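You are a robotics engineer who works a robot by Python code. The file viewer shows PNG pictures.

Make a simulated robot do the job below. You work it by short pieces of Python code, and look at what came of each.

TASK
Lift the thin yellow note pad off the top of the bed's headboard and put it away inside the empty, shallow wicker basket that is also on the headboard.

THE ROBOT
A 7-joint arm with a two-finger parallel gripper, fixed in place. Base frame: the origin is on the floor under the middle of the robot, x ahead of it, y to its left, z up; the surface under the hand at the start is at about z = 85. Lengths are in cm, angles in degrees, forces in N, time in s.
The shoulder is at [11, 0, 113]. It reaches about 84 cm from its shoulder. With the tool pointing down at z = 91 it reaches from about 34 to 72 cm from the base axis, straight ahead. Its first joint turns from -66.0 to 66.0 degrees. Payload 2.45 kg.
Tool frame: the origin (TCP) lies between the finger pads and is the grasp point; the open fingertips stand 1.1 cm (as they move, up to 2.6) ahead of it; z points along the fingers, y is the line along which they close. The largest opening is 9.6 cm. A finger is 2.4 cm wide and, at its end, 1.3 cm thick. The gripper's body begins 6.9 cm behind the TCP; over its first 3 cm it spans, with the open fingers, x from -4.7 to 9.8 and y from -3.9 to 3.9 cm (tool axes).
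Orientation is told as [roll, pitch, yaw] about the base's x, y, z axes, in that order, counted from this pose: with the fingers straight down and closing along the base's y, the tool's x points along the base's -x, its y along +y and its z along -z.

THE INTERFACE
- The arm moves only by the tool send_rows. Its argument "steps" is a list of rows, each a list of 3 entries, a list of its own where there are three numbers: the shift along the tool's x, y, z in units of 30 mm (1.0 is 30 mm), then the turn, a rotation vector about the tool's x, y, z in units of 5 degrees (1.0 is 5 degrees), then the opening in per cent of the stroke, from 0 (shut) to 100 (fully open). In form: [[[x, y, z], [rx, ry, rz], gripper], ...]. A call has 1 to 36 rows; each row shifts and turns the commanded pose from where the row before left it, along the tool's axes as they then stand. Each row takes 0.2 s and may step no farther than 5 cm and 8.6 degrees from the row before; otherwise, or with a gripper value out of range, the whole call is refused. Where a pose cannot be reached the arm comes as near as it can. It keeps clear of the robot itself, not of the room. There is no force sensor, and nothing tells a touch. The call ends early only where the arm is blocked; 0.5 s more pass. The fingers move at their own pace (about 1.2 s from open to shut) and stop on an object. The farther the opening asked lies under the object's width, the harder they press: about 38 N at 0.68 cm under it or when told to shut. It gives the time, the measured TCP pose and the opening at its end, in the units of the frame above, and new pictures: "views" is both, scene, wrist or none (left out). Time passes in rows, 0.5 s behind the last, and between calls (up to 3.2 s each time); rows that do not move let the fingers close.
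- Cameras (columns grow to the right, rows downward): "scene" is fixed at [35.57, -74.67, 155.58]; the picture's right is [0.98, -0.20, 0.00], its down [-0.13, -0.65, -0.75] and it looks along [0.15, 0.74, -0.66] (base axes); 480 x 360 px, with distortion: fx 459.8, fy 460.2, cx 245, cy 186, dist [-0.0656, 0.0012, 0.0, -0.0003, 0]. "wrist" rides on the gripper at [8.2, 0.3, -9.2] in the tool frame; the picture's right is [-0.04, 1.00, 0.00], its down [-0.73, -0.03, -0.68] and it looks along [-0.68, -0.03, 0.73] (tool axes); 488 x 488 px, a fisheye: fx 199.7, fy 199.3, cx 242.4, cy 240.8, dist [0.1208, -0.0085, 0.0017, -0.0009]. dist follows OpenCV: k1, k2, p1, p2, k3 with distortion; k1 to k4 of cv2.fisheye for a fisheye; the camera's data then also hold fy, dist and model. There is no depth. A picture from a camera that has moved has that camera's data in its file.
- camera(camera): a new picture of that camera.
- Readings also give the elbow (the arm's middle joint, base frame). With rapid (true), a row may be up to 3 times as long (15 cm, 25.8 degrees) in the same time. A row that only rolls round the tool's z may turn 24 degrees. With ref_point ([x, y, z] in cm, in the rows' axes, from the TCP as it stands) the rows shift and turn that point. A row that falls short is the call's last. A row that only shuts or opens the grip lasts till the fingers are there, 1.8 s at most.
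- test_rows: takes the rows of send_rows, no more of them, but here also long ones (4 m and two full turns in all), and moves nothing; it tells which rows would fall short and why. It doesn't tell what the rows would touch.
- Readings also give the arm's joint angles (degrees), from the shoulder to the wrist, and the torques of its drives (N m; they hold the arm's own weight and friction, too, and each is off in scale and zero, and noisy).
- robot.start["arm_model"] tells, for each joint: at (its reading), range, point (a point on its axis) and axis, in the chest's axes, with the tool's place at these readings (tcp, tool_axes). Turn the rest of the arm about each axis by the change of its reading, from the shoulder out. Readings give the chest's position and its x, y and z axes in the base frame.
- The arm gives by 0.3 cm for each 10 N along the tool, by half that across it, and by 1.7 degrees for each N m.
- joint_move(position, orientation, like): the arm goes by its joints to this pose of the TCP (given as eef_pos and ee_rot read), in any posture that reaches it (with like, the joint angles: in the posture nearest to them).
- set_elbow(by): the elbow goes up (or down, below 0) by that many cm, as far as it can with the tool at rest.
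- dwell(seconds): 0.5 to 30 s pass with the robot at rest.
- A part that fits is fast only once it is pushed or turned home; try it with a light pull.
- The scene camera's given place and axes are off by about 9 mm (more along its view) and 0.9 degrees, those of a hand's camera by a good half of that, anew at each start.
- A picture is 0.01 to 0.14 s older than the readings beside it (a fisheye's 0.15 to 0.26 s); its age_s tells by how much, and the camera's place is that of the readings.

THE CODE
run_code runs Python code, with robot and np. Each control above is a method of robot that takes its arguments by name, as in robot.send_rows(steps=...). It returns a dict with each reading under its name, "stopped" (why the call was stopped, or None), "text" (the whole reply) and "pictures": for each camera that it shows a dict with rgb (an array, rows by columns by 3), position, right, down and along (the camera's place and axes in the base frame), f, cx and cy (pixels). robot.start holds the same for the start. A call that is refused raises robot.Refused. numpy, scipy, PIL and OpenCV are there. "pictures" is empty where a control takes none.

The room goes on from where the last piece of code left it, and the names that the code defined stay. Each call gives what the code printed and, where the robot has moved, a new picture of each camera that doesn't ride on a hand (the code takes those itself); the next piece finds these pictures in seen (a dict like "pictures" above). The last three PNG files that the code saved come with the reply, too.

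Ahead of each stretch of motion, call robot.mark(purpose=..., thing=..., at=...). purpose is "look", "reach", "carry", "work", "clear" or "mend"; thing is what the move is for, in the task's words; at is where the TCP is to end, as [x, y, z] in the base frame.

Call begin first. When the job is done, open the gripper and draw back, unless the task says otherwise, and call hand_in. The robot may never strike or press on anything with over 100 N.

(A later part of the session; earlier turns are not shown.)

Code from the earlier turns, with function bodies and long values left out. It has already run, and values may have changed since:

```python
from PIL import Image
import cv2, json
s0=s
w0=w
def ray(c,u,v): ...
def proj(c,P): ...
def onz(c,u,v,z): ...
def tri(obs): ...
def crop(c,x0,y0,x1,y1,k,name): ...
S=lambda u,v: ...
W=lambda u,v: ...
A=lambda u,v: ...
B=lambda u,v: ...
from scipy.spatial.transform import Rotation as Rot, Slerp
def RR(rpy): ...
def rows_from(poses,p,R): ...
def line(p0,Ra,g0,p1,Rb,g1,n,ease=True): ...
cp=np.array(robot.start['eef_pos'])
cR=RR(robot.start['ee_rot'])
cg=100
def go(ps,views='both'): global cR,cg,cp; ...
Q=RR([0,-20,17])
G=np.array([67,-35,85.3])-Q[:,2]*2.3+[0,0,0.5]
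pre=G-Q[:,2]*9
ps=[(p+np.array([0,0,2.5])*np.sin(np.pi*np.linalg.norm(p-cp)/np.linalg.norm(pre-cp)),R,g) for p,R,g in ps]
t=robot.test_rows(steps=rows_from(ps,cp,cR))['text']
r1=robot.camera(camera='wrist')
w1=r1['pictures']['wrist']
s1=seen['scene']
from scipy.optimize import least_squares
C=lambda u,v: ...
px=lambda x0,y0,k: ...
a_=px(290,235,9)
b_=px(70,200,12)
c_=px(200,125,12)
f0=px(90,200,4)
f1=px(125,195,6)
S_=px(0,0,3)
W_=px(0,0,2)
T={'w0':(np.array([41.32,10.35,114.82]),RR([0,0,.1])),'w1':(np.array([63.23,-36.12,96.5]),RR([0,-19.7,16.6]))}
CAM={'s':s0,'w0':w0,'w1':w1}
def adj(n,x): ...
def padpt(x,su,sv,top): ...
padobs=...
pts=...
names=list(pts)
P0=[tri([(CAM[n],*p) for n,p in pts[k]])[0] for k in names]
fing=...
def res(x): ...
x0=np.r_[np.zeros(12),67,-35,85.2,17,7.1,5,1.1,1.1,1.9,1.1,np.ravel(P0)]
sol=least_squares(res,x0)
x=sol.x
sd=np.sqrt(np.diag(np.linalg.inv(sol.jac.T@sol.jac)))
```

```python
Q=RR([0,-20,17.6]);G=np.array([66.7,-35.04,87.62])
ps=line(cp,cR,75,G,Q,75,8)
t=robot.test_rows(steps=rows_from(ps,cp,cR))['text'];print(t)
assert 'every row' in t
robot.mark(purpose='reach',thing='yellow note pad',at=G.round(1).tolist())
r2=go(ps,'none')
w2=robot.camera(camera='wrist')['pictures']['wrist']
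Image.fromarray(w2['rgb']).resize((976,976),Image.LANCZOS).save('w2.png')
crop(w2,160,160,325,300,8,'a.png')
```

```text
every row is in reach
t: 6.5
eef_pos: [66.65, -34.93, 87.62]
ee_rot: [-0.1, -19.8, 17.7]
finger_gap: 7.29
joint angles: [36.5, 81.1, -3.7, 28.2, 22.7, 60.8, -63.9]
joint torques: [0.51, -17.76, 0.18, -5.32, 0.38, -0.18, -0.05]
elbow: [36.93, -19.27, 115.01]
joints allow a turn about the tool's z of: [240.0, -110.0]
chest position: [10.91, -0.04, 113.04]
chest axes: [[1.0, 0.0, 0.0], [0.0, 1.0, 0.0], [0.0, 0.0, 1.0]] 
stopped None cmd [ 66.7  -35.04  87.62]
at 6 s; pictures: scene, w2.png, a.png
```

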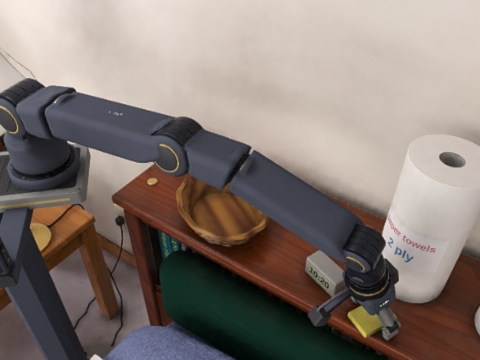

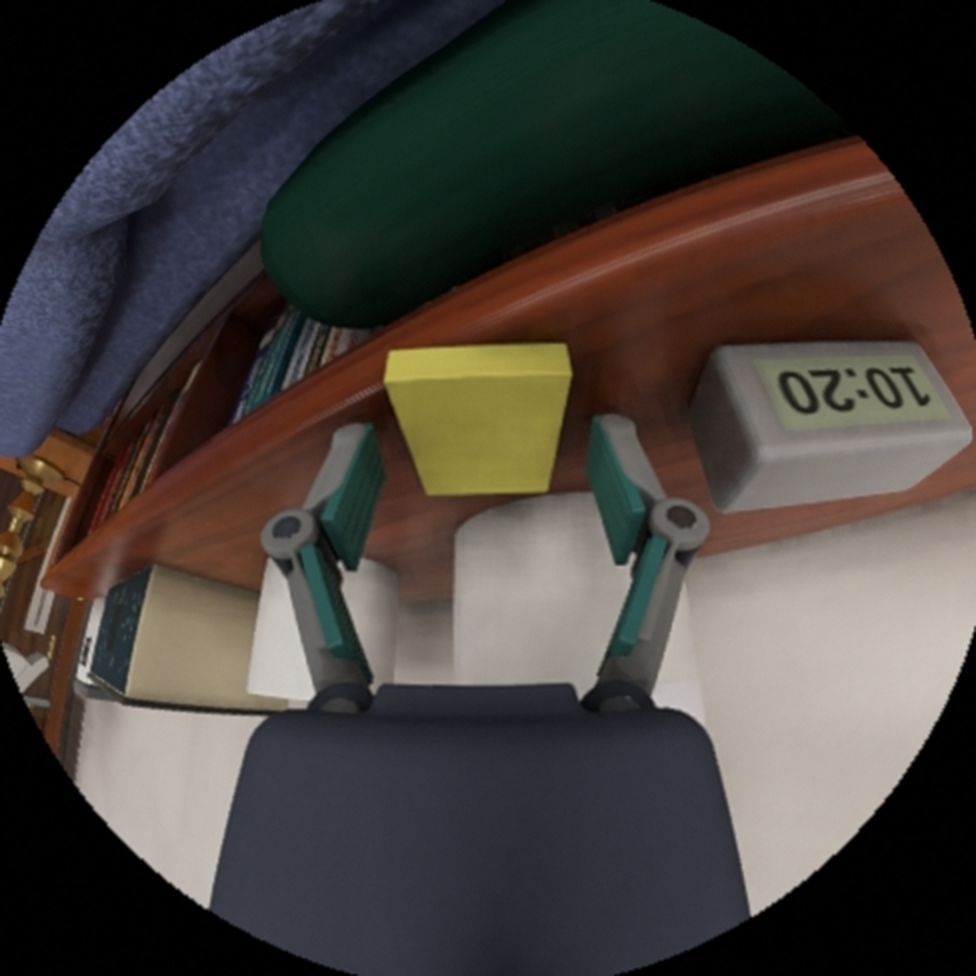

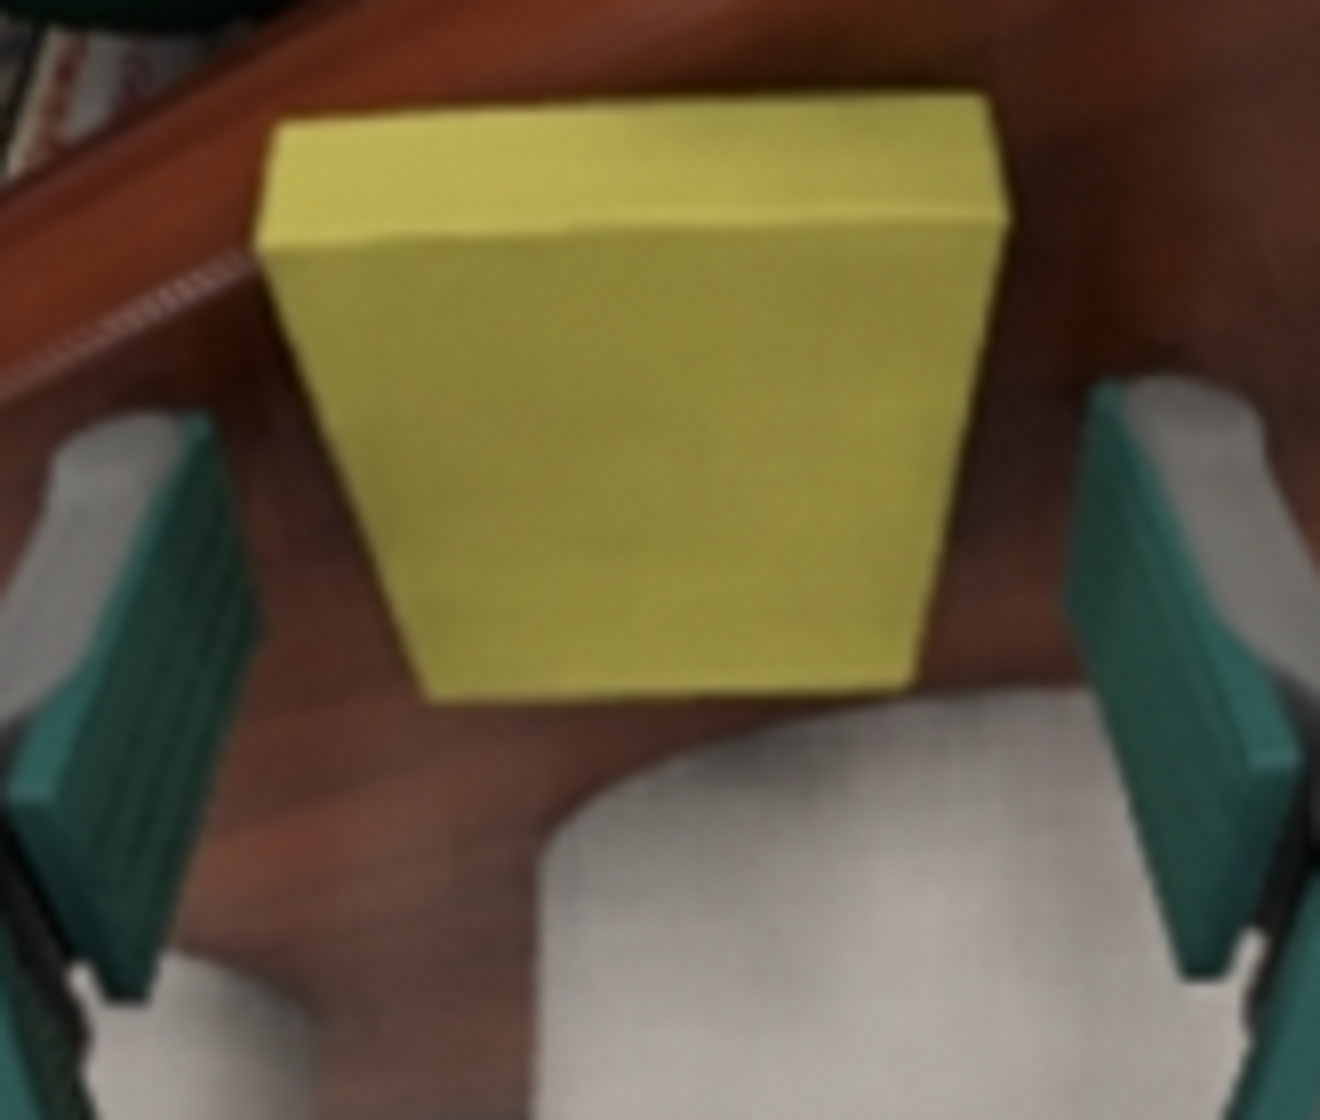

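```python
d_=px(160,160,8)
T['w2']=(np.array([66.65,-34.93,87.62]),RR([-.1,-19.8,17.7]));CAM['w2']=w2
padobs+=[('w2',(-1,1,1),d_(1010,214)),('w2',(1,1,1),d_(913,688)),('w2',(1,-1,1),d_(425,703)),('w2',(-1,-1,1),d_(254,246)),('w2',(-1,1,0),d_(987,92)),('w2',(-1,-1,0),d_(276,125))]
sol=least_squares(res,x);x=sol.x;sd=np.sqrt(np.diag(np.linalg.inv(sol.jac.T@sol.jac)))
print('cams',x[:12].round(2));print('pad',x[12:19].round(2),sd[12:19].round(2));print('fing',x[19:22].round(2));print(sol.cost,np.abs(sol.fun).max())
for sx in(1,-1):print('closed tip corner',T['w2'][0]+T['w2'][1]@[1.2*sx,0,2.55])
crop(s0,168,155,283,255,10,'a.png');crop(w0,95,100,225,220,9,'b.png')
```

```text
cams [ 0.6  -0.31  0.04 -0.19 -0.35  0.85  0.15  0.17  0.38  0.34  0.38  0.17]
pad [ 67.18 -34.98  84.72  17.54   6.96   5.01   1.18] [0.09 0.03 0.12 0.21 0.06 0.04 0.03]
fing [1.02 2.07 1.17]
19.170352186125342 2.0674436823240967
closed tip corner [ 66.39863438 -35.01489274  84.81427219]
closed tip corner [ 68.54985246 -34.32835148  85.6272432 ]
at 6 s; pictures: a.png, b.png
```

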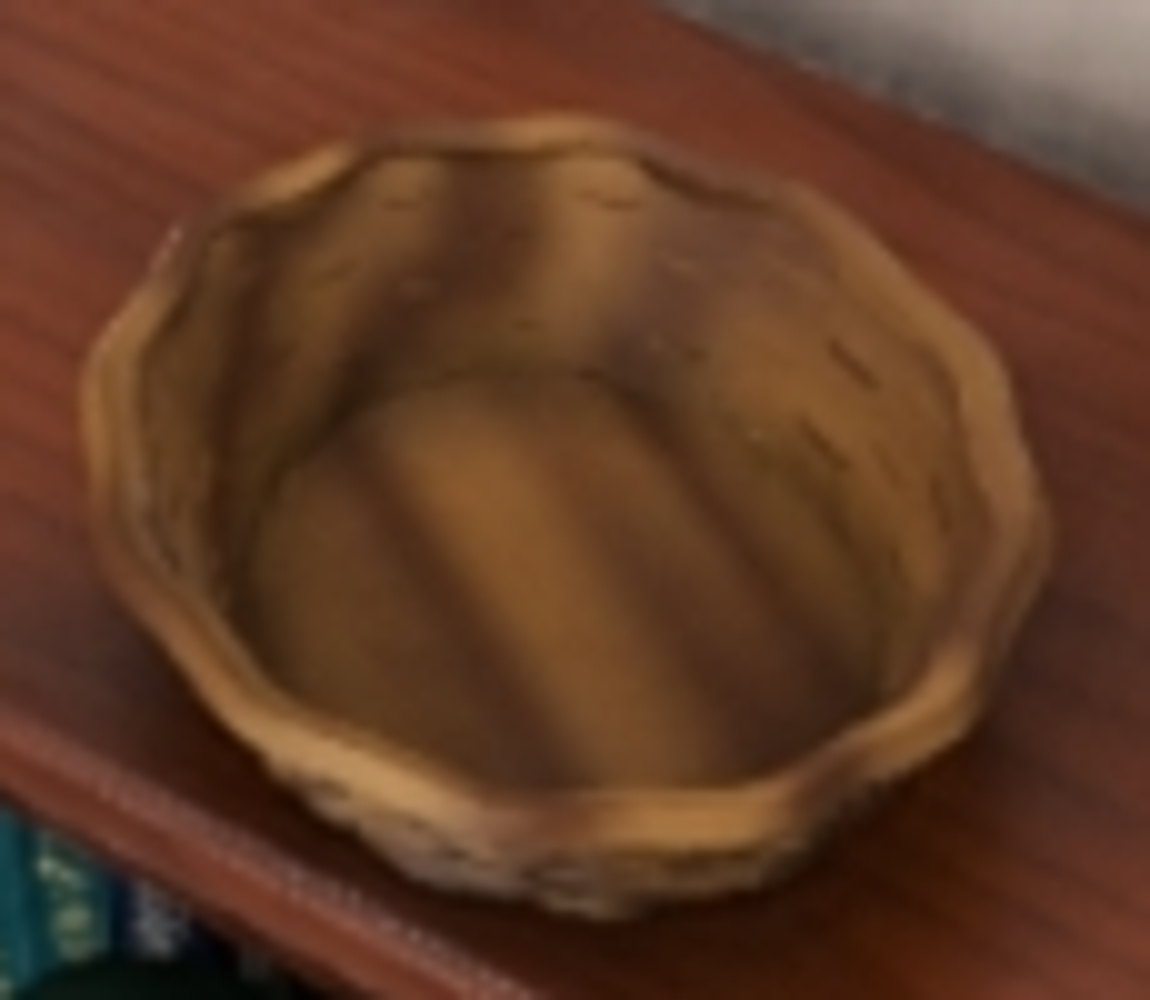

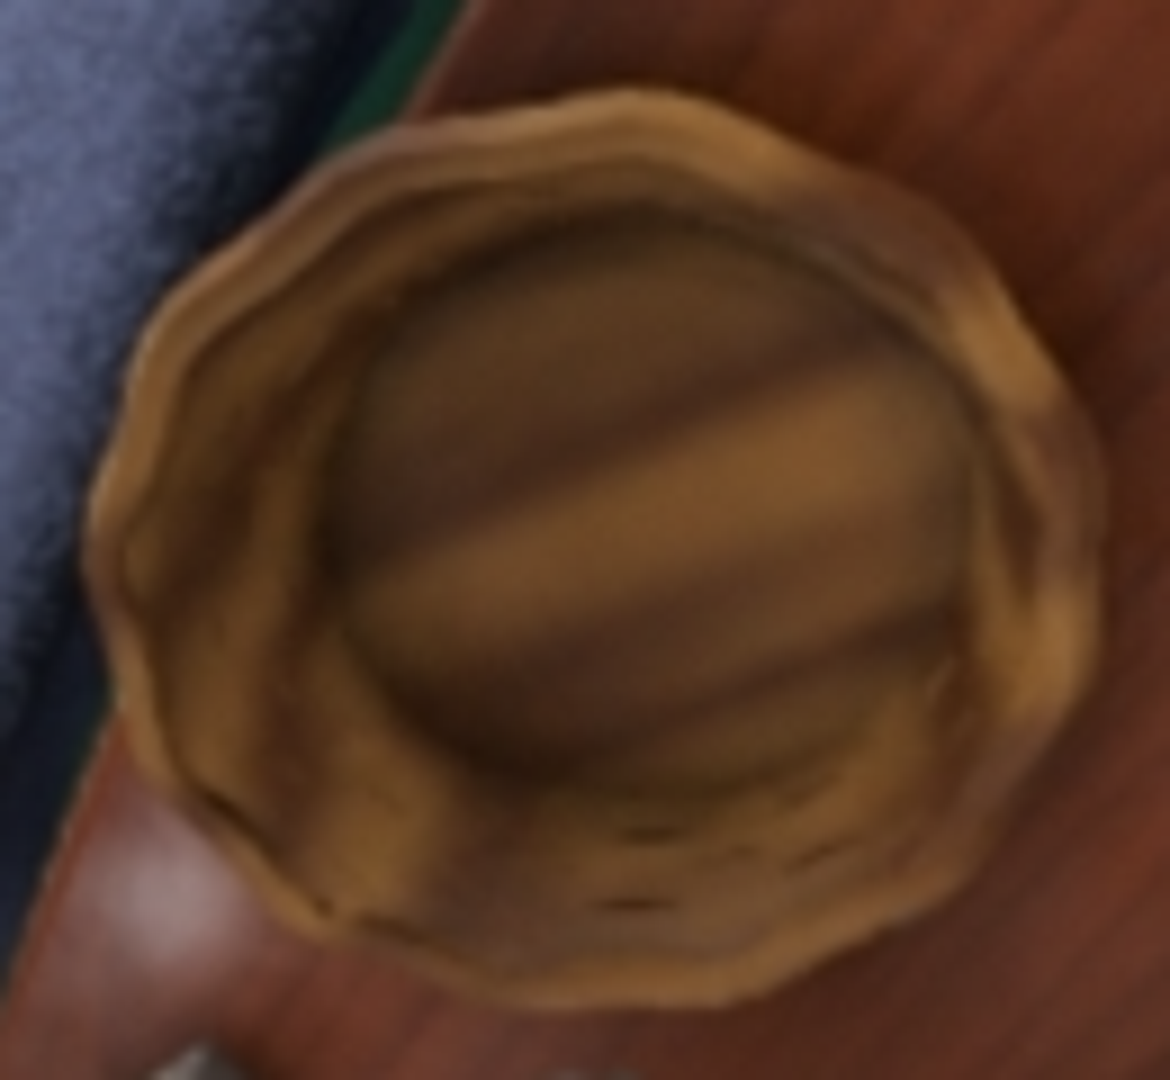

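```python
e_=px(168,155,10);g_=px(95,100,9)
cs=adj('s',x);cw=adj('w0',x)
def fitc(obs,z0):
    def f(y):return [np.linalg.norm(onz(c,*p,y[2])[:2]-y[:2])-y[3] for c,p in obs]
    s=least_squares(f,[45,-5,z0,9]);return s.x.round(2),np.abs(s.fun).max().round(2)
rim=[(cs,e_(*p)) for p in [(110,400),(190,240),(330,160),(560,135),(790,205),(970,370),(1020,530),(950,690),(780,810),(520,815),(280,735),(130,560)]]+[(cw,g_(*p)) for p in [(105,540),(170,330),(370,165),(640,120),(920,235),(1070,480),(1050,680),(940,870),(730,985),(500,985),(300,915),(150,740)]]
flo=[(cs,e_(*p)) for p in [(245,590),(280,470),(360,405),(480,372),(600,378),(720,440),(830,520),(885,620)]]+[(cw,g_(*p)) for p in [(325,520),(370,350),(480,255),(640,215),(800,255),(930,350),(975,480),(950,640),(820,765),(650,800),(480,765),(360,650)]]
print('rim',fitc(rim,91),'floor',fitc(flo,85))
print('marks',tri([(cs,*e_(853,362)),(cw,*g_(640,905))]),tri([(cs,*e_(825,445)),(cw,*g_(650,835))]))
robot.mark(purpose='reach',thing='yellow note pad',at=G.round(1).tolist())
r3=go([(cp,cR,46)],'none')
w3=robot.camera(camera='wrist')['pictures']['wrist']
crop(w3,160,160,325,300,8,'a.png')
```

```text
rim (array([45.3 , -5.41, 90.05, 10.04]), np.float64(1.05)) floor (array([45.09, -5.21, 85.58,  7.18]), np.float64(0.99))
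marks (array([51.67, -5.01, 91.13]), [0.04, 0.04]) (array([51.05, -5.26, 89.09]), [0.03, 0.03])
t: 8.2
eef_pos: [66.63, -35.03, 87.81]
ee_rot: [-0.1, -19.8, 17.7]
finger_gap: 5.01
joint angles: [36.6, 81.0, -3.7, 28.3, 22.7, 60.7, -63.9]
joint torques: [0.6, -15.93, -0.32, -4.94, 0.19, -0.04, -0.02]
elbow: [37.04, -19.58, 115.15]
joints allow a turn about the tool's z of: [240.0, -110.0]
chest position: [10.91, -0.04, 113.04]
chest axes: [[1.0, 0.0, 0.0], [0.0, 1.0, 0.0], [0.0, 0.0, 1.0]] 
stopped None cmd [ 66.7  -35.04  87.62]
at 8 s; pictures: scene, a.png
```

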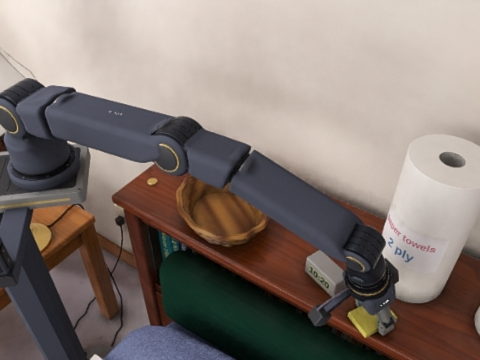

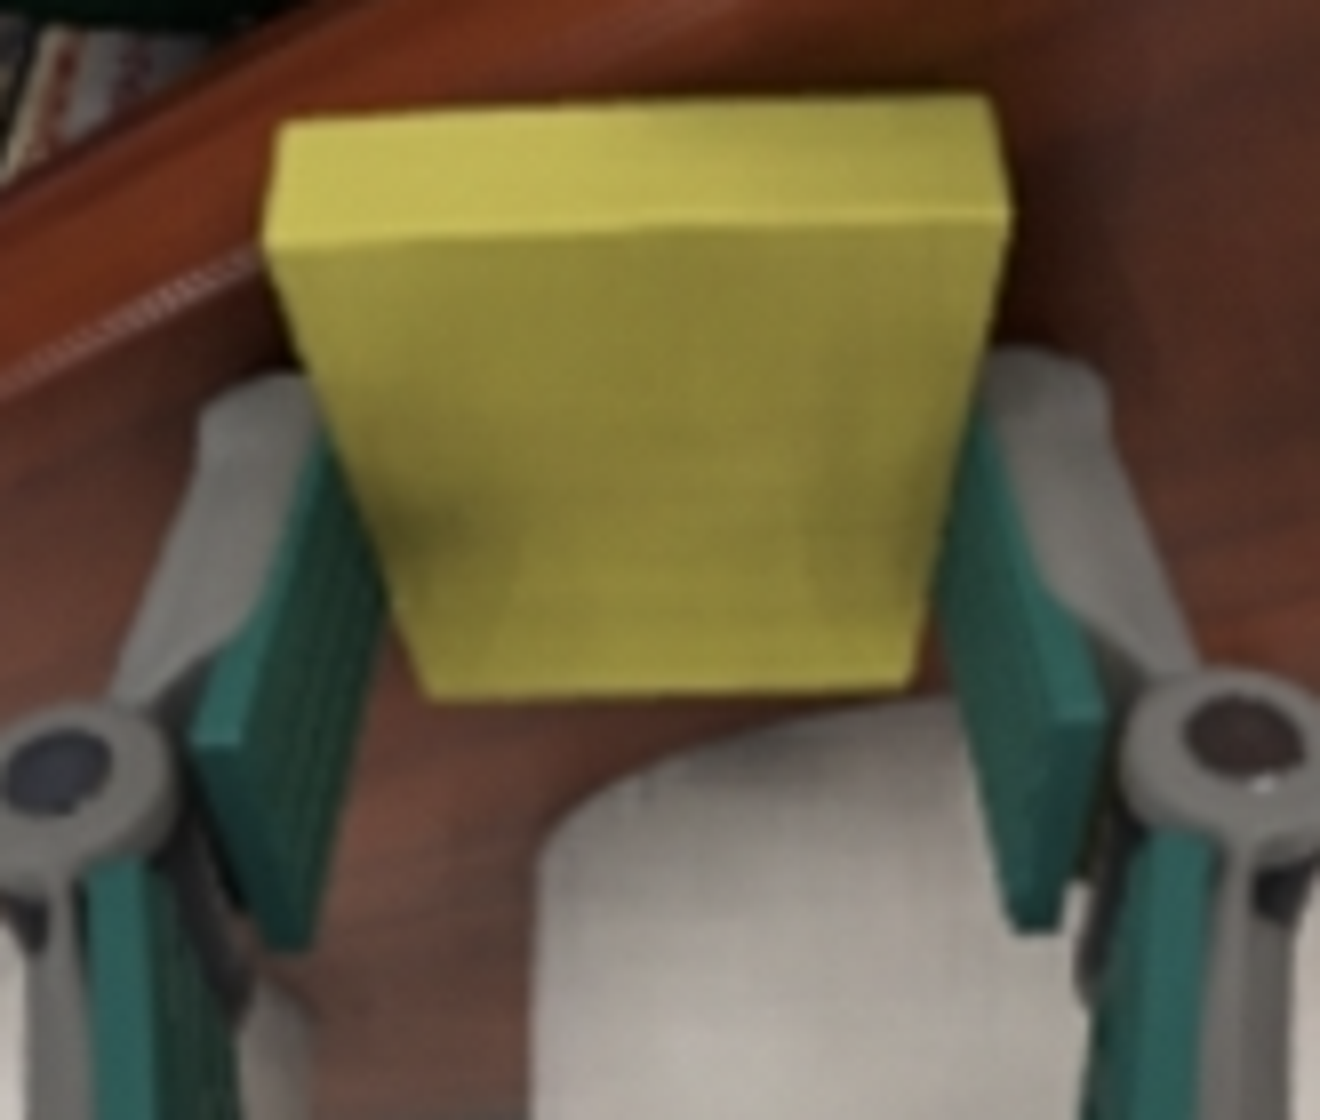

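```python
def fite(obs,z0):
    def f(y):
        a=np.radians(y[5]);M=np.array([[np.cos(a),np.sin(a)],[-np.sin(a),np.cos(a)]]);o=[]
        for c,p in obs:
            q=M@(onz(c,*p,y[2])[:2]-y[:2]);o.append((np.hypot(q[0]/y[3],q[1]/y[4])-1)*np.sqrt(y[3]*y[4]))
        return o
    s=least_squares(f,[45,-5,z0,10,8,-45]);return s.x.round(2),np.abs(s.fun).max().round(2)
print('rim',fite(rim,91),'floor',fite(flo,85))
for z in (90,91,92,93):
    print(z,np.array([onz(c,*p,z)[:2] for c,p in rim]).round(1).tolist())
# rectified top views of both cameras at trial rim heights
def rect(c,z):
    xs=np.arange(31,60,.1);ys=np.arange(9,-20,-.1);X,Y=np.meshgrid(xs,ys)
    q=np.stack([X,Y,np.full_like(X,z)],-1)-c['position'];x_,y_,z_=q@c['right'],q@c['down'],q@c['along'];k=c['dist']
    if c['model']=='fisheye':
        r=np.hypot(x_,y_);th=np.arctan2(r,z_);m=th*(1+k[0]*th**2+k[1]*th**4+k[2]*th**6+k[3]*th**8)/r
    else:
        r2=(x_**2+y_**2)/z_**2;m=(1+k[0]*r2+k[1]*r2**2)/z_
    return cv2.remap(np.ascontiguousarray(c['rgb']),(c['cx']+c['f']*m*x_).astype('f'),(c['cy']+c['fy']*m*y_).astype('f'),cv2.INTER_CUBIC)
im=np.vstack([np.hstack([rect(c,z) for z in(85.5,90,91.5,93)]) for c in(cs,cw)])
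Image.fromarray(np.clip(im*1.4,0,255).astype('uint8')).resize((1740,870)).save('a.png')
s3=seen['scene'];crop(s3,295,235,415,345,9,'b.png')
for P in [(8.2,0.3,-9.2),(9.8,0,-9.2),(8.2,0,-7.5),(9.8,0,-6.9)]:
    p=proj(cs,np.array([66.63,-35.03,87.81])+T['w2'][1]@P);print(P,((p-[295,235]+.5)*9).round())
```

```text
rim (array([ 45.28,  -5.42,  90.03,  10.9 ,   9.14, -71.04]), np.float64(0.19)) floor (array([ 45.3 ,  -5.37,  85.22,   8.04,   6.64, -72.35]), np.float64(0.48))
90 [[36.3, -2.1], [38.5, 2.8], [41.8, 5.0], [47.0, 4.9], [51.6, 1.6], [54.4, -4.5], [54.3, -9.4], [51.9, -13.6], [48.0, -16.1], [43.1, -15.3], [38.8, -12.4], [36.3, -7.0], [42.4, -15.2], [38.5, -12.0], [36.2, -6.8], [36.2, -1.5], [38.8, 3.1], [43.6, 5.3], [47.6, 4.4], [51.9, 1.4], [54.5, -4.0], [54.1, -9.6], [51.8, -14.1], [47.0, -16.1]]
91 [[36.3, -3.2], [38.4, 1.6], [41.7, 3.8], [46.8, 3.7], [51.4, 0.4], [54.1, -5.5], [54.0, -10.4], [51.7, -14.5], [47.8, -17.0], [43.0, -16.3], [38.7, -13.4], [36.3, -8.0], [42.1, -14.4], [38.3, -11.3], [36.1, -6.3], [36.1, -1.2], [38.6, 3.4], [43.3, 5.5], [47.2, 4.6], [51.3, 1.7], [53.9, -3.6], [53.5, -9.0], [51.2, -13.3], [46.6, -15.3]]
92 [[36.3, -4.3], [38.4, 0.4], [41.6, 2.6], [46.7, 2.5], [51.2, -0.7], [53.8, -6.6], [53.8, -11.4], [51.4, -15.5], [47.6, -17.9], [42.9, -17.2], [38.7, -14.3], [36.3, -9.1], [41.8, -13.6], [38.1, -10.6], [36.0, -5.8], [36.0, -0.8], [38.5, 3.6], [42.9, 5.6], [46.8, 4.8], [50.7, 2.0], [53.2, -3.1], [52.9, -8.4], [50.7, -12.6], [46.2, -14.5]]
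93 [[36.3, -5.4], [38.3, -0.8], [41.5, 1.3], [46.5, 1.3], [50.9, -1.9], [53.5, -7.7], [53.5, -12.4], [51.2, -16.4], [47.5, -18.8], [42.8, -18.1], [38.6, -15.3], [36.3, -10.1], [41.6, -12.9], [38.0, -9.9], [35.9, -5.3], [35.9, -0.4], [38.3, 3.8], [42.6, 5.8], [46.3, 5.0], [50.2, 2.3], [52.6, -2.7], [52.2, -7.8], [50.1, -11.9], [45.8, -13.7]]
(8.2, 0.3, -9.2) [266. 722.]
(9.8, 0, -9.2) [201. 789.]
(8.2, 0, -7.5) [292. 772.]
(9.8, 0, -6.9) [224. 838.]
at 8 s; pictures: a.png, b.png
```

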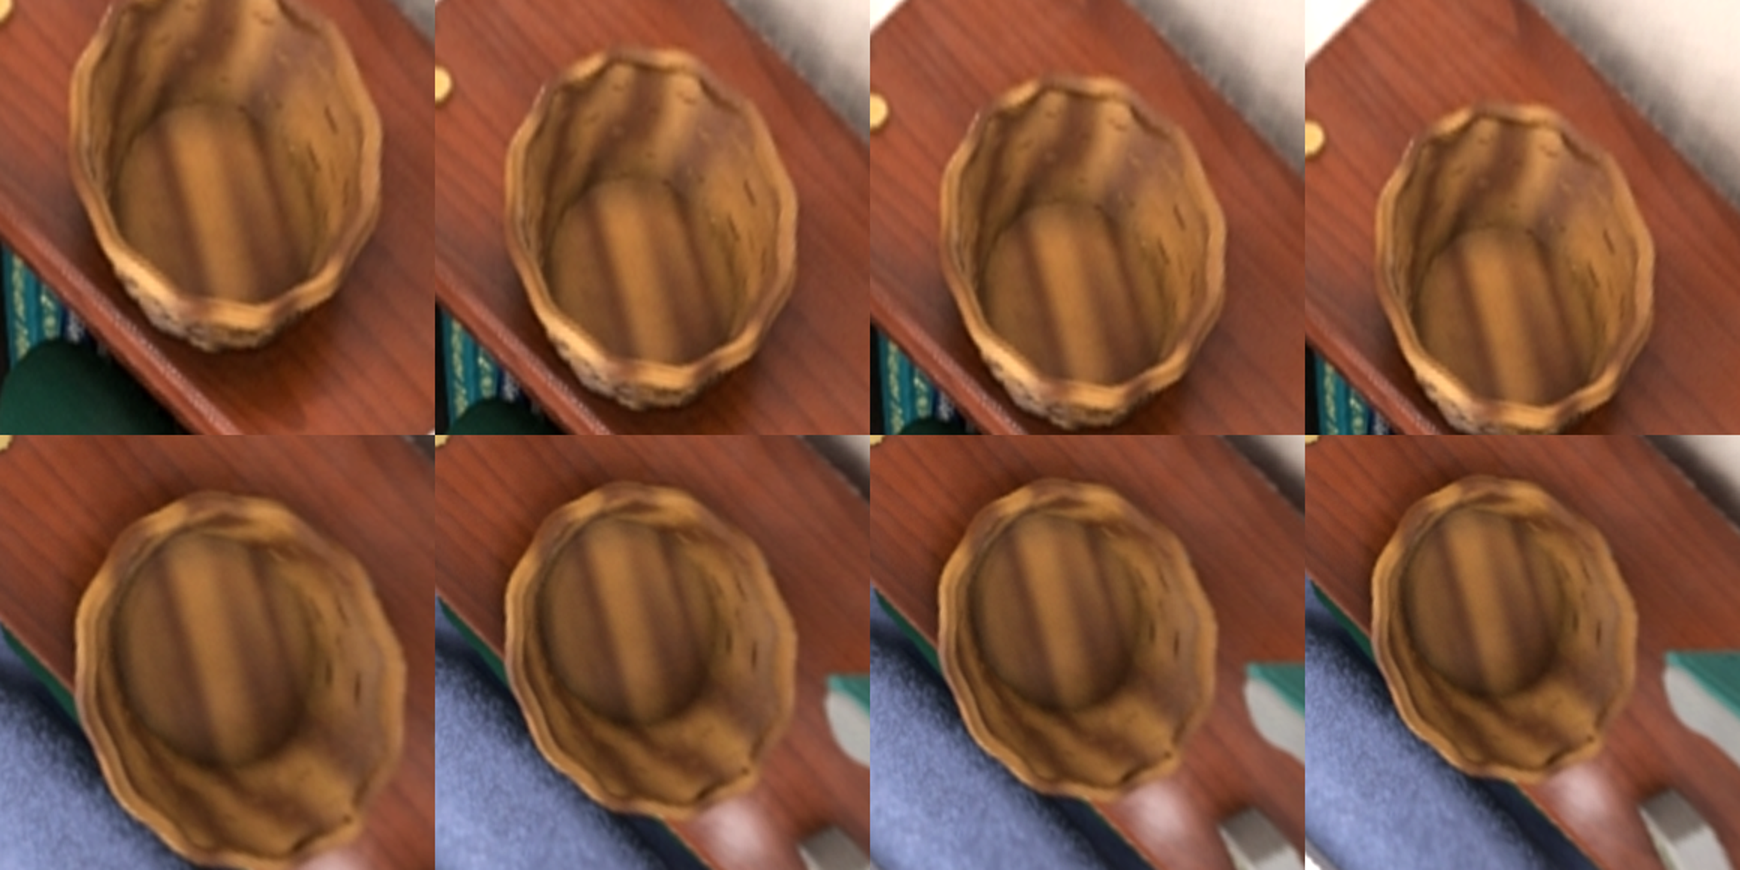

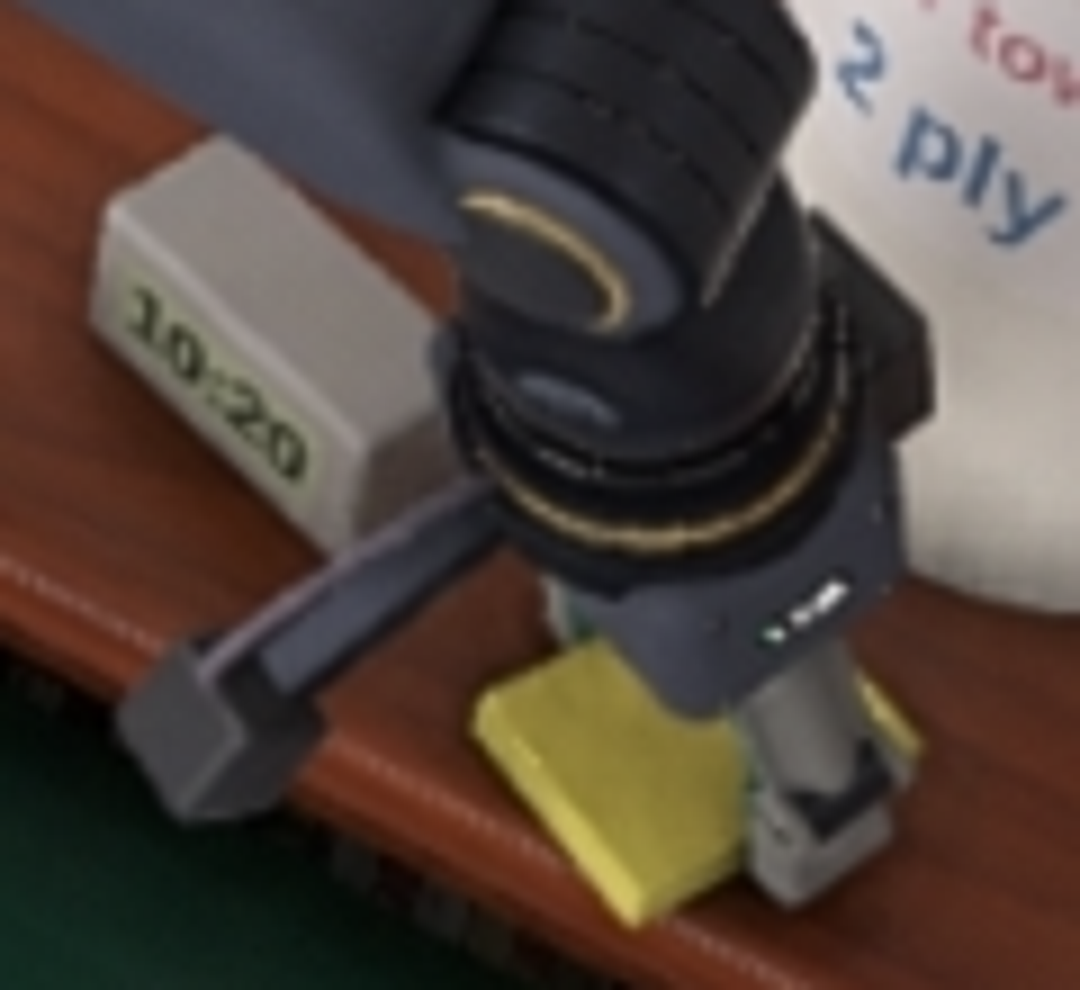

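```python
from scipy.interpolate import CubicSpline
def spline(W_,n):
    W_=np.array(W_,float);d=np.r_[0,np.cumsum(np.linalg.norm(np.diff(W_,axis=0),axis=1))]
    sp=CubicSpline(d,W_,bc_type='natural');t=0.5-0.5*np.cos(np.pi*np.arange(1,n+1)/n)
    return sp(t*d[-1])
H=np.array([44.75,-5.45,94.0])
pp=spline([cp,(65.6,-35.4,92),(61.5,-32.5,97),(53,-18,99),(46,-7.3,97.3),H],26)
print(pp.round(1))
ps=[(p,cR,46) for p in pp]
t=robot.test_rows(steps=rows_from(ps,cp,cR))['text'];print(t)
assert 'every row' in t
robot.mark(purpose='carry',thing='yellow note pad',at=H.tolist())
r4=go(ps,'none')
w4=robot.camera(camera='wrist')['pictures']['wrist']
Image.fromarray(w4['rgb']).resize((976,976),Image.LANCZOS).save('w4.png')
```

```text
[[ 66.7 -35.1  87.8]
 [ 66.6 -35.1  88.3]
 [ 66.4 -35.3  89.1]
 [ 66.2 -35.4  90.2]
 [ 65.8 -35.4  91.5]
 [ 65.1 -35.2  93. ]
 [ 64.  -34.6  94.6]
 [ 62.6 -33.6  96. ]
 [ 61.2 -32.2  97.2]
 [ 59.8 -30.4  98.1]
 [ 58.4 -28.3  98.7]
 [ 57.2 -26.   98.9]
 [ 55.9 -23.6  99. ]
 [ 54.6 -21.   98.9]
 [ 53.2 -18.4  99. ]
 [ 51.7 -15.9  99.1]
 [ 50.2 -13.5  99.3]
 [ 48.9 -11.4  99.2]
 [ 47.7  -9.7  98.9]
 [ 46.7  -8.3  98.2]
 [ 46.   -7.3  97.3]
 [ 45.5  -6.6  96.3]
 [ 45.2  -6.1  95.3]
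 [ 44.9  -5.7  94.6]
 [ 44.8  -5.5  94.2]
 [ 44.8  -5.4  94. ]]
every row is in reach
t: 13.9
eef_pos: [44.76, -5.45, 94.06]
ee_rot: [-0.1, -19.8, 17.7]
finger_gap: 5.01
joint angles: [33.9, 24.4, 20.0, 137.2, 41.8, 4.4, -75.7]
joint torques: [0.89, -8.01, 0.98, -2.97, -0.01, -0.09, -0.01]
elbow: [24.71, -8.06, 141.44]
joints allow a turn about the tool's z of: [280.0, -210.0]
chest position: [10.91, -0.04, 113.04]
chest axes: [[1.0, 0.0, 0.0], [0.0, 1.0, 0.0], [0.0, 0.0, 1.0]] 
stopped None cmd [44.75 -5.45 94.  ]
at 14 s; pictures: scene, w4.png
```

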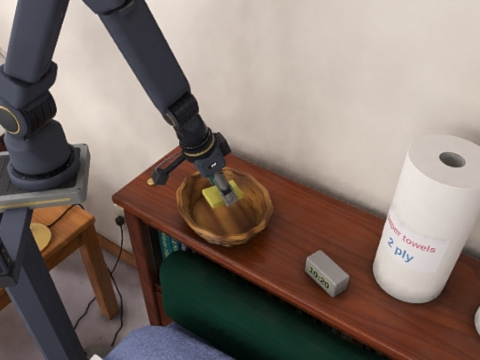

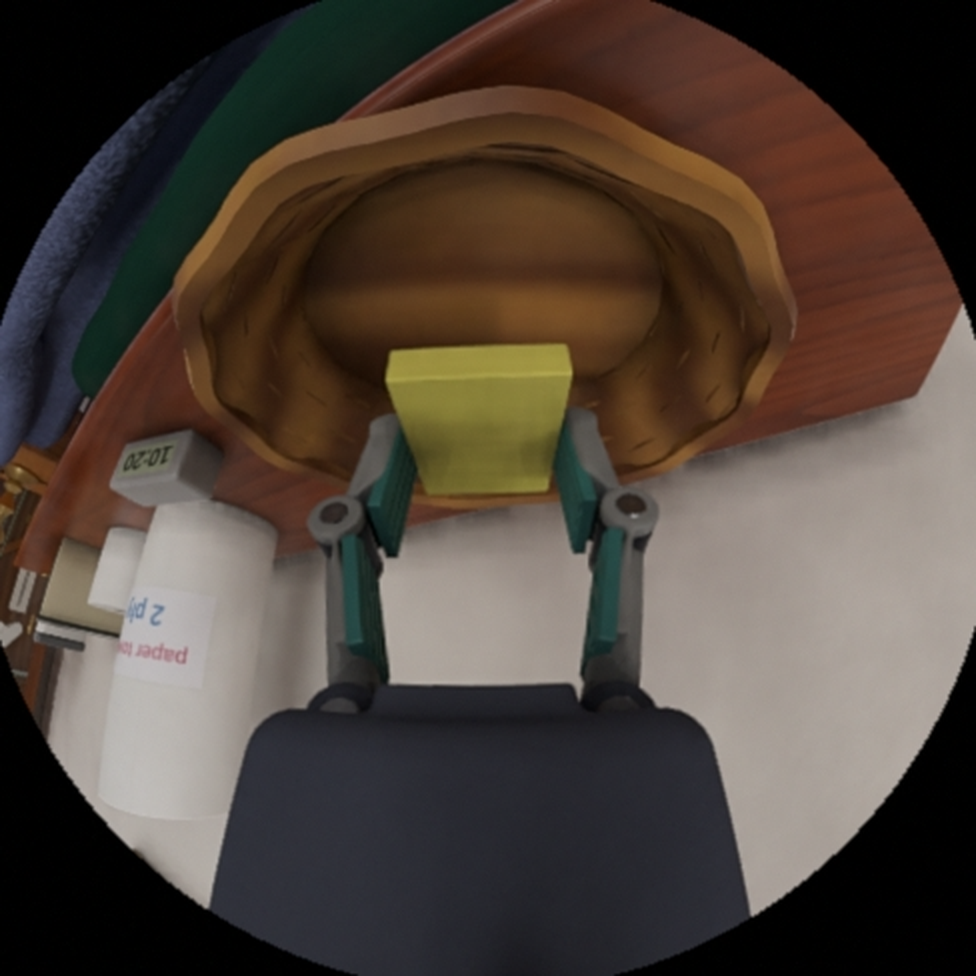

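```python
T['w4']=(np.array([44.76,-5.45,94.06]),RR([-.1,-19.8,17.7]));CAM['w4']=w4
c4=adj('w4',x)
flo4=[(c4,W_(*p)) for p in [(305,290),(320,235),(370,190),(430,165),(490,158),(560,170),(620,205),(655,250),(662,290),(640,345),(600,378),(320,335),(355,375)]]
rim4=[(c4,W_(*p)) for p in [(188,300),(250,190),(370,135),(515,100),(630,135),(735,195),(780,310),(745,400),(690,450),(205,395),(285,462)]]
print('floor',fite(flo+flo4,85),fite(flo[8:]+flo4,85),'rim',fite(rim+rim4,90))
for z in(85,85.5,86):print(z,np.array([onz(c,*p,z)[:2] for c,p in flo4]).round(1).tolist())
D=np.array([44.75,-5.45,88.3])
ps=line(cp,cR,46,D,cR,46,9)
print(robot.test_rows(steps=rows_from(ps,cp,cR))['text'])
im=np.vstack([np.hstack([rect(c,z) for z in(84.5,85.3,86.1,90)]) for c in(cs,cw,c4)])
Image.fromarray(np.clip(im*1.5,0,255).astype('uint8')).resize((1508,1131)).save('a.png')
```

```text
floor (array([ 45.32,  -5.31,  85.32,   7.89,   6.58, -71.94]), np.float64(0.54)) (array([ 45.38,  -5.28,  85.35,   7.84,   6.68, -74.01]), np.float64(0.2)) rim (array([ 45.31,  -5.43,  90.03,  10.88,   9.13, -70.58]), np.float64(0.22))
85 [[45.9, -13.1], [43.2, -12.3], [41.1, -10.5], [39.8, -8.6], [39.1, -6.7], [38.8, -4.4], [39.2, -1.8], [40.4, 0.4], [42.0, 1.8], [45.2, 2.7], [48.0, 1.9], [48.5, -12.5], [51.0, -10.8]]
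85.5 [[45.5, -12.9], [42.9, -12.2], [40.8, -10.4], [39.6, -8.6], [38.9, -6.8], [38.6, -4.5], [39.1, -2.1], [40.2, 0.1], [41.7, 1.5], [44.8, 2.3], [47.5, 1.6], [48.0, -12.4], [50.5, -10.7]]
86 [[45.1, -12.7], [42.6, -12.0], [40.6, -10.4], [39.4, -8.6], [38.7, -6.9], [38.5, -4.7], [38.9, -2.3], [40.0, -0.2], [41.5, 1.1], [44.4, 1.9], [47.0, 1.2], [47.5, -12.2], [49.9, -10.6]]
every row is in reach
at 14 s; pictures: scene, a.png
```

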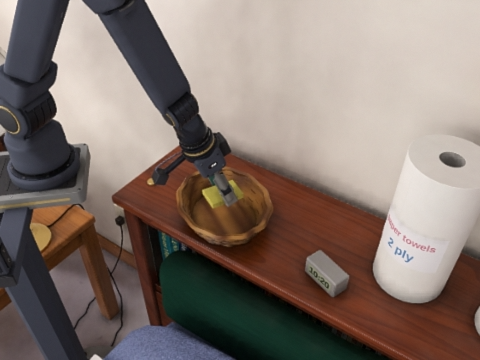

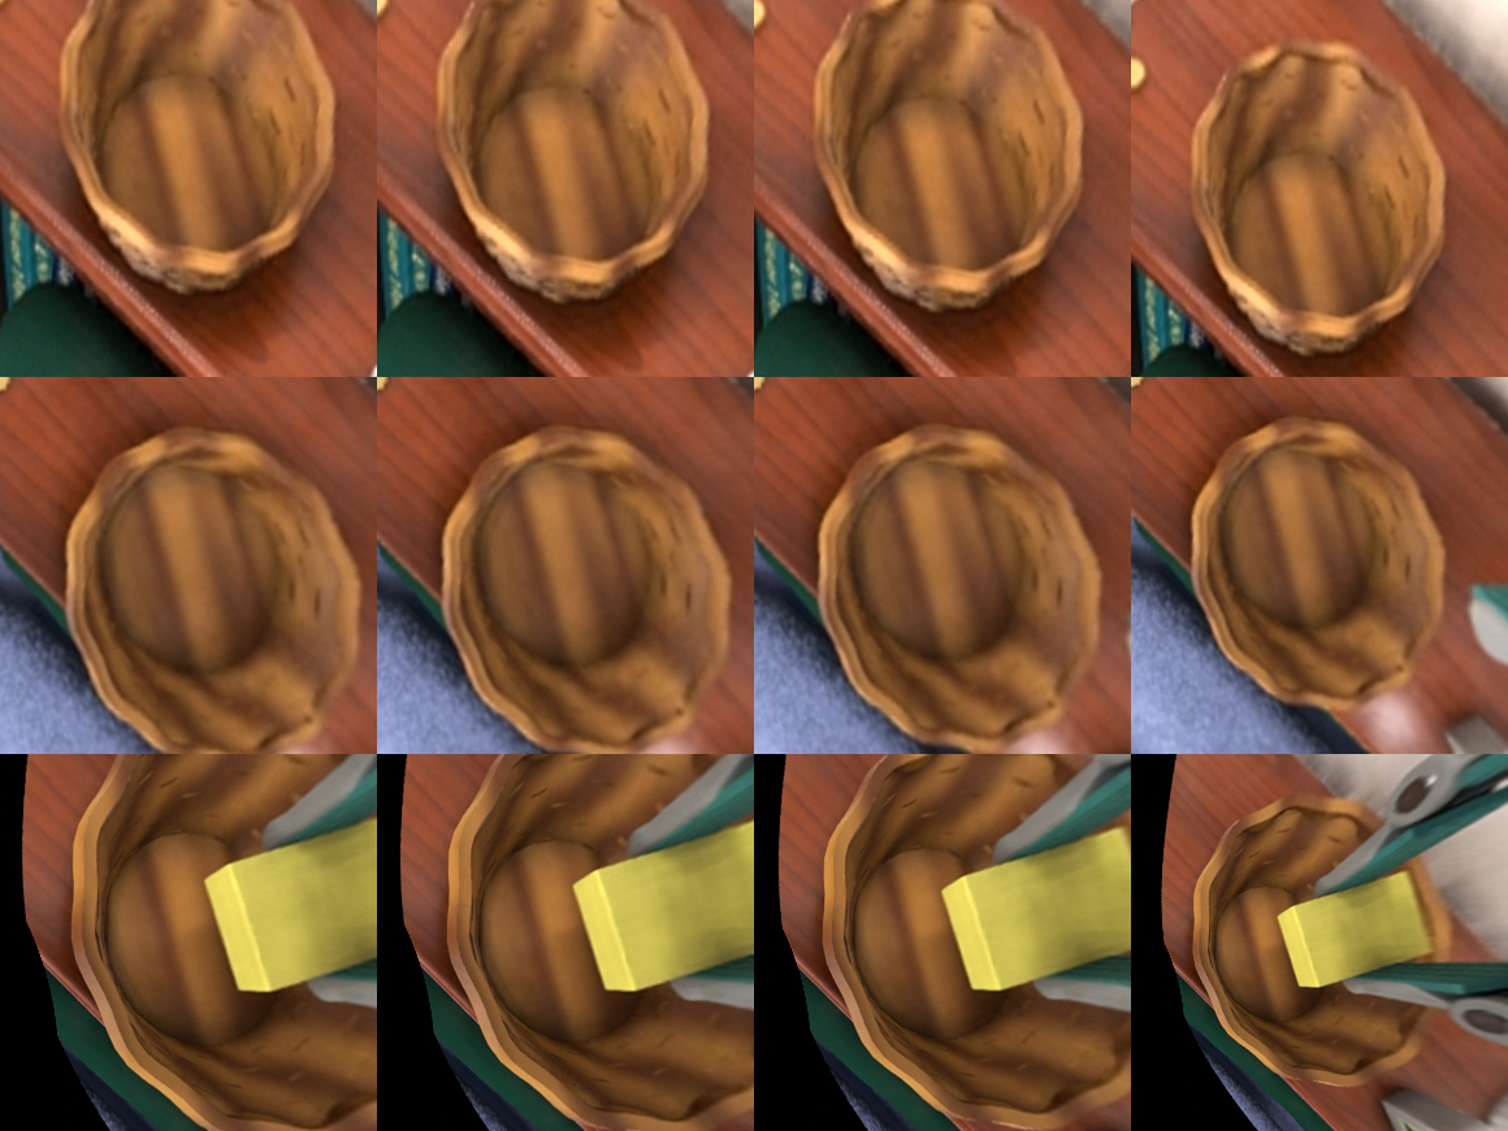

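```python
robot.mark(purpose='carry',thing='yellow note pad',at=D.tolist())
r5=go(ps,'none')
w5=robot.camera(camera='wrist')['pictures']['wrist']
Image.fromarray(w5['rgb']).resize((976,976),Image.LANCZOS).save('w5.png')
crop(robot.camera(camera='scene')['pictures']['scene'],140,130,290,260,8,'a.png')
```

```text
t: 16.0
eef_pos: [44.69, -5.48, 88.34]
ee_rot: [-0.1, -19.8, 17.7]
finger_gap: 5.01
joint angles: [44.8, 40.1, 32.0, 136.6, 43.1, -11.0, -83.4]
joint torques: [0.53, -8.79, 1.92, -1.65, -0.08, 0.16, 0.01]
elbow: [28.24, -15.02, 136.25]
joints allow a turn about the tool's z of: [290.0, -230.0]
chest position: [10.91, -0.04, 113.04]
chest axes: [[1.0, 0.0, 0.0], [0.0, 1.0, 0.0], [0.0, 0.0, 1.0]] 
stopped None cmd [44.75 -5.45 88.3 ]
at 16 s; pictures: scene, w5.png, a.png
```

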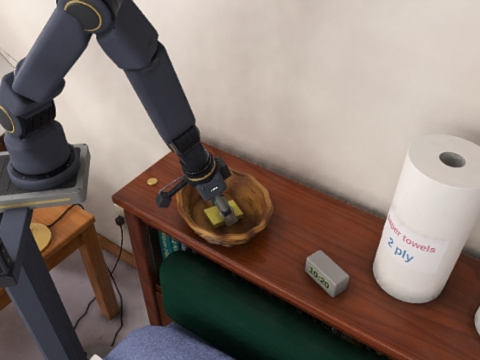

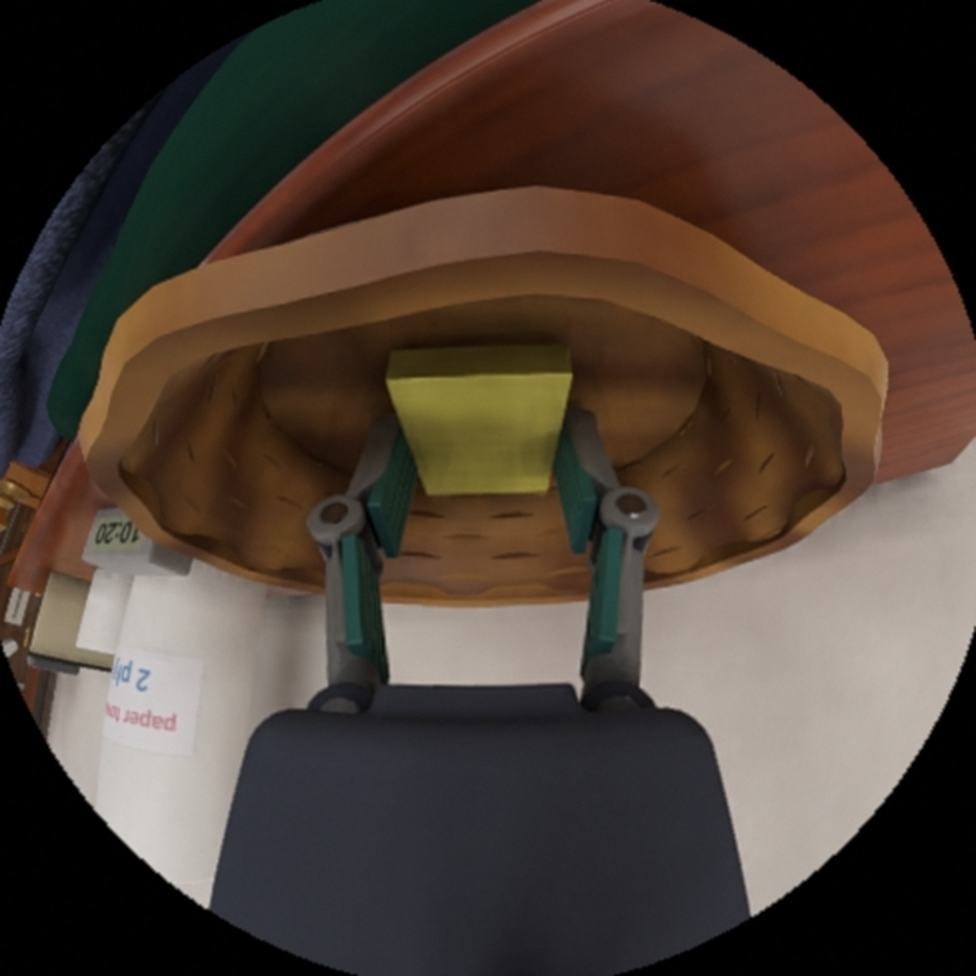

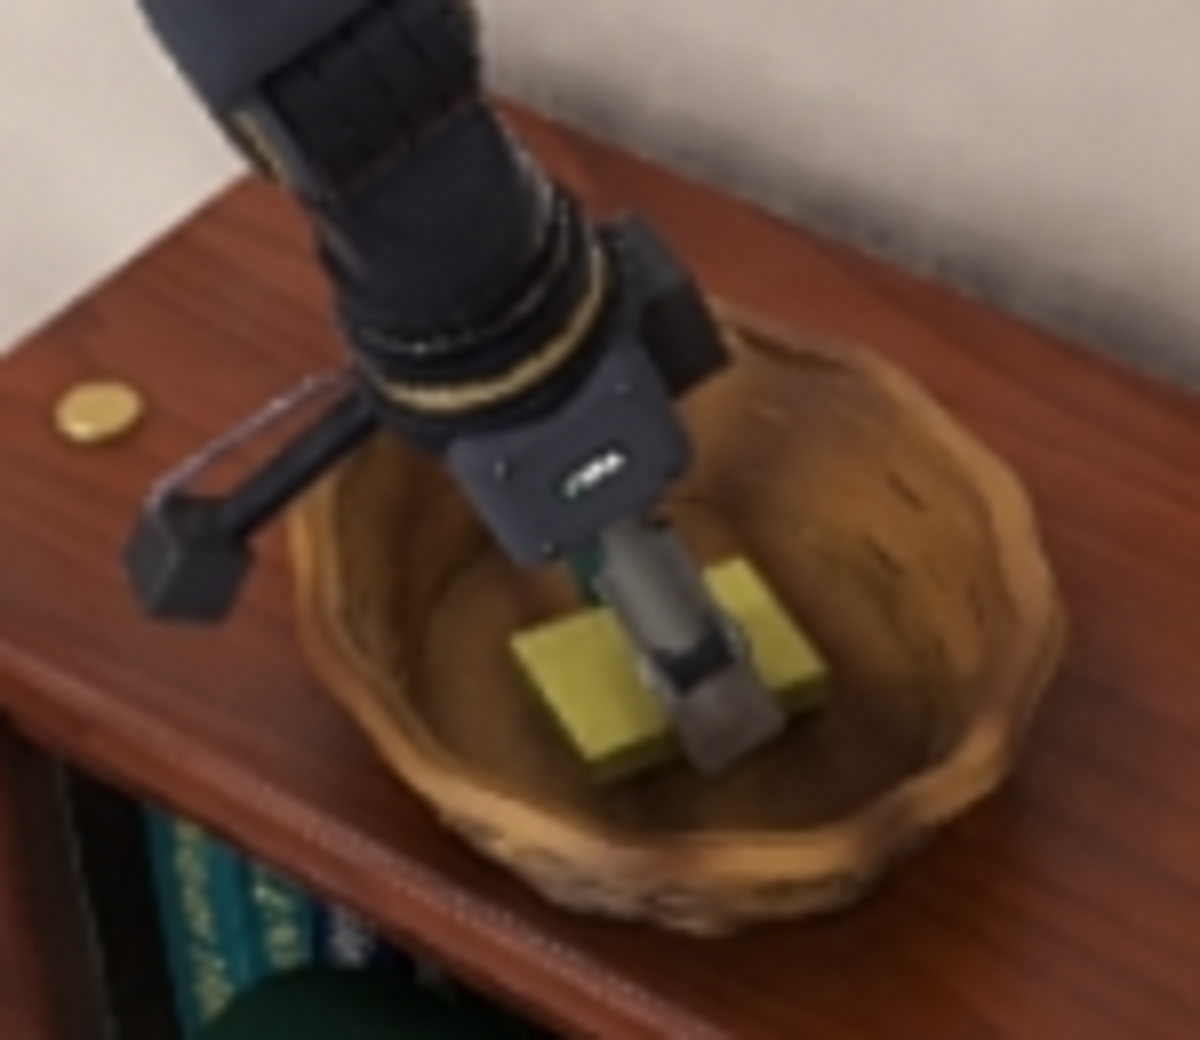

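```python
U=np.array([44.75,-5.45,104.])
up=line(cp,cR,75,U,cR,75,12)
up=[(p,R,75 if p[2]<92 else 100) for p,R,g in up]
ps=[(cp,cR,75)]+up
t=robot.test_rows(steps=rows_from(ps,cp,cR))['text'];print(t)
assert 'every row' in t
robot.mark(purpose='clear',thing='yellow note pad',at=U.tolist())
r6=go(ps,'none')
w6=robot.camera(camera='wrist')['pictures']['wrist']
Image.fromarray(w6['rgb']).resize((976,976),Image.LANCZOS).save('w6.png')
s6=robot.camera(camera='scene')['pictures']['scene']
Image.fromarray(np.hstack([s0['rgb'],s6['rgb']])).resize((1920,720),Image.LANCZOS).save('a.png')
```

```text
every row is in reach
t: 19.7
eef_pos: [44.69, -5.49, 104.16]
ee_rot: [-0.1, -19.8, 17.6]
finger_gap: 9.61
joint angles: [13.6, 5.6, -2.4, 132.6, 24.8, 27.2, -54.4]
joint torques: [0.51, -6.42, 0.07, -4.66, 0.07, -0.03, 0.05]
elbow: [16.91, -1.41, 145.06]
joints allow a turn about the tool's z of: [230.0, -120.0]
chest position: [10.91, -0.04, 113.04]
chest axes: [[1.0, 0.0, 0.0], [0.0, 1.0, 0.0], [0.0, 0.0, 1.0]] 
stopped None cmd [ 44.75  -5.45 104.  ]
at 20 s; pictures: scene, w6.png, a.png
```

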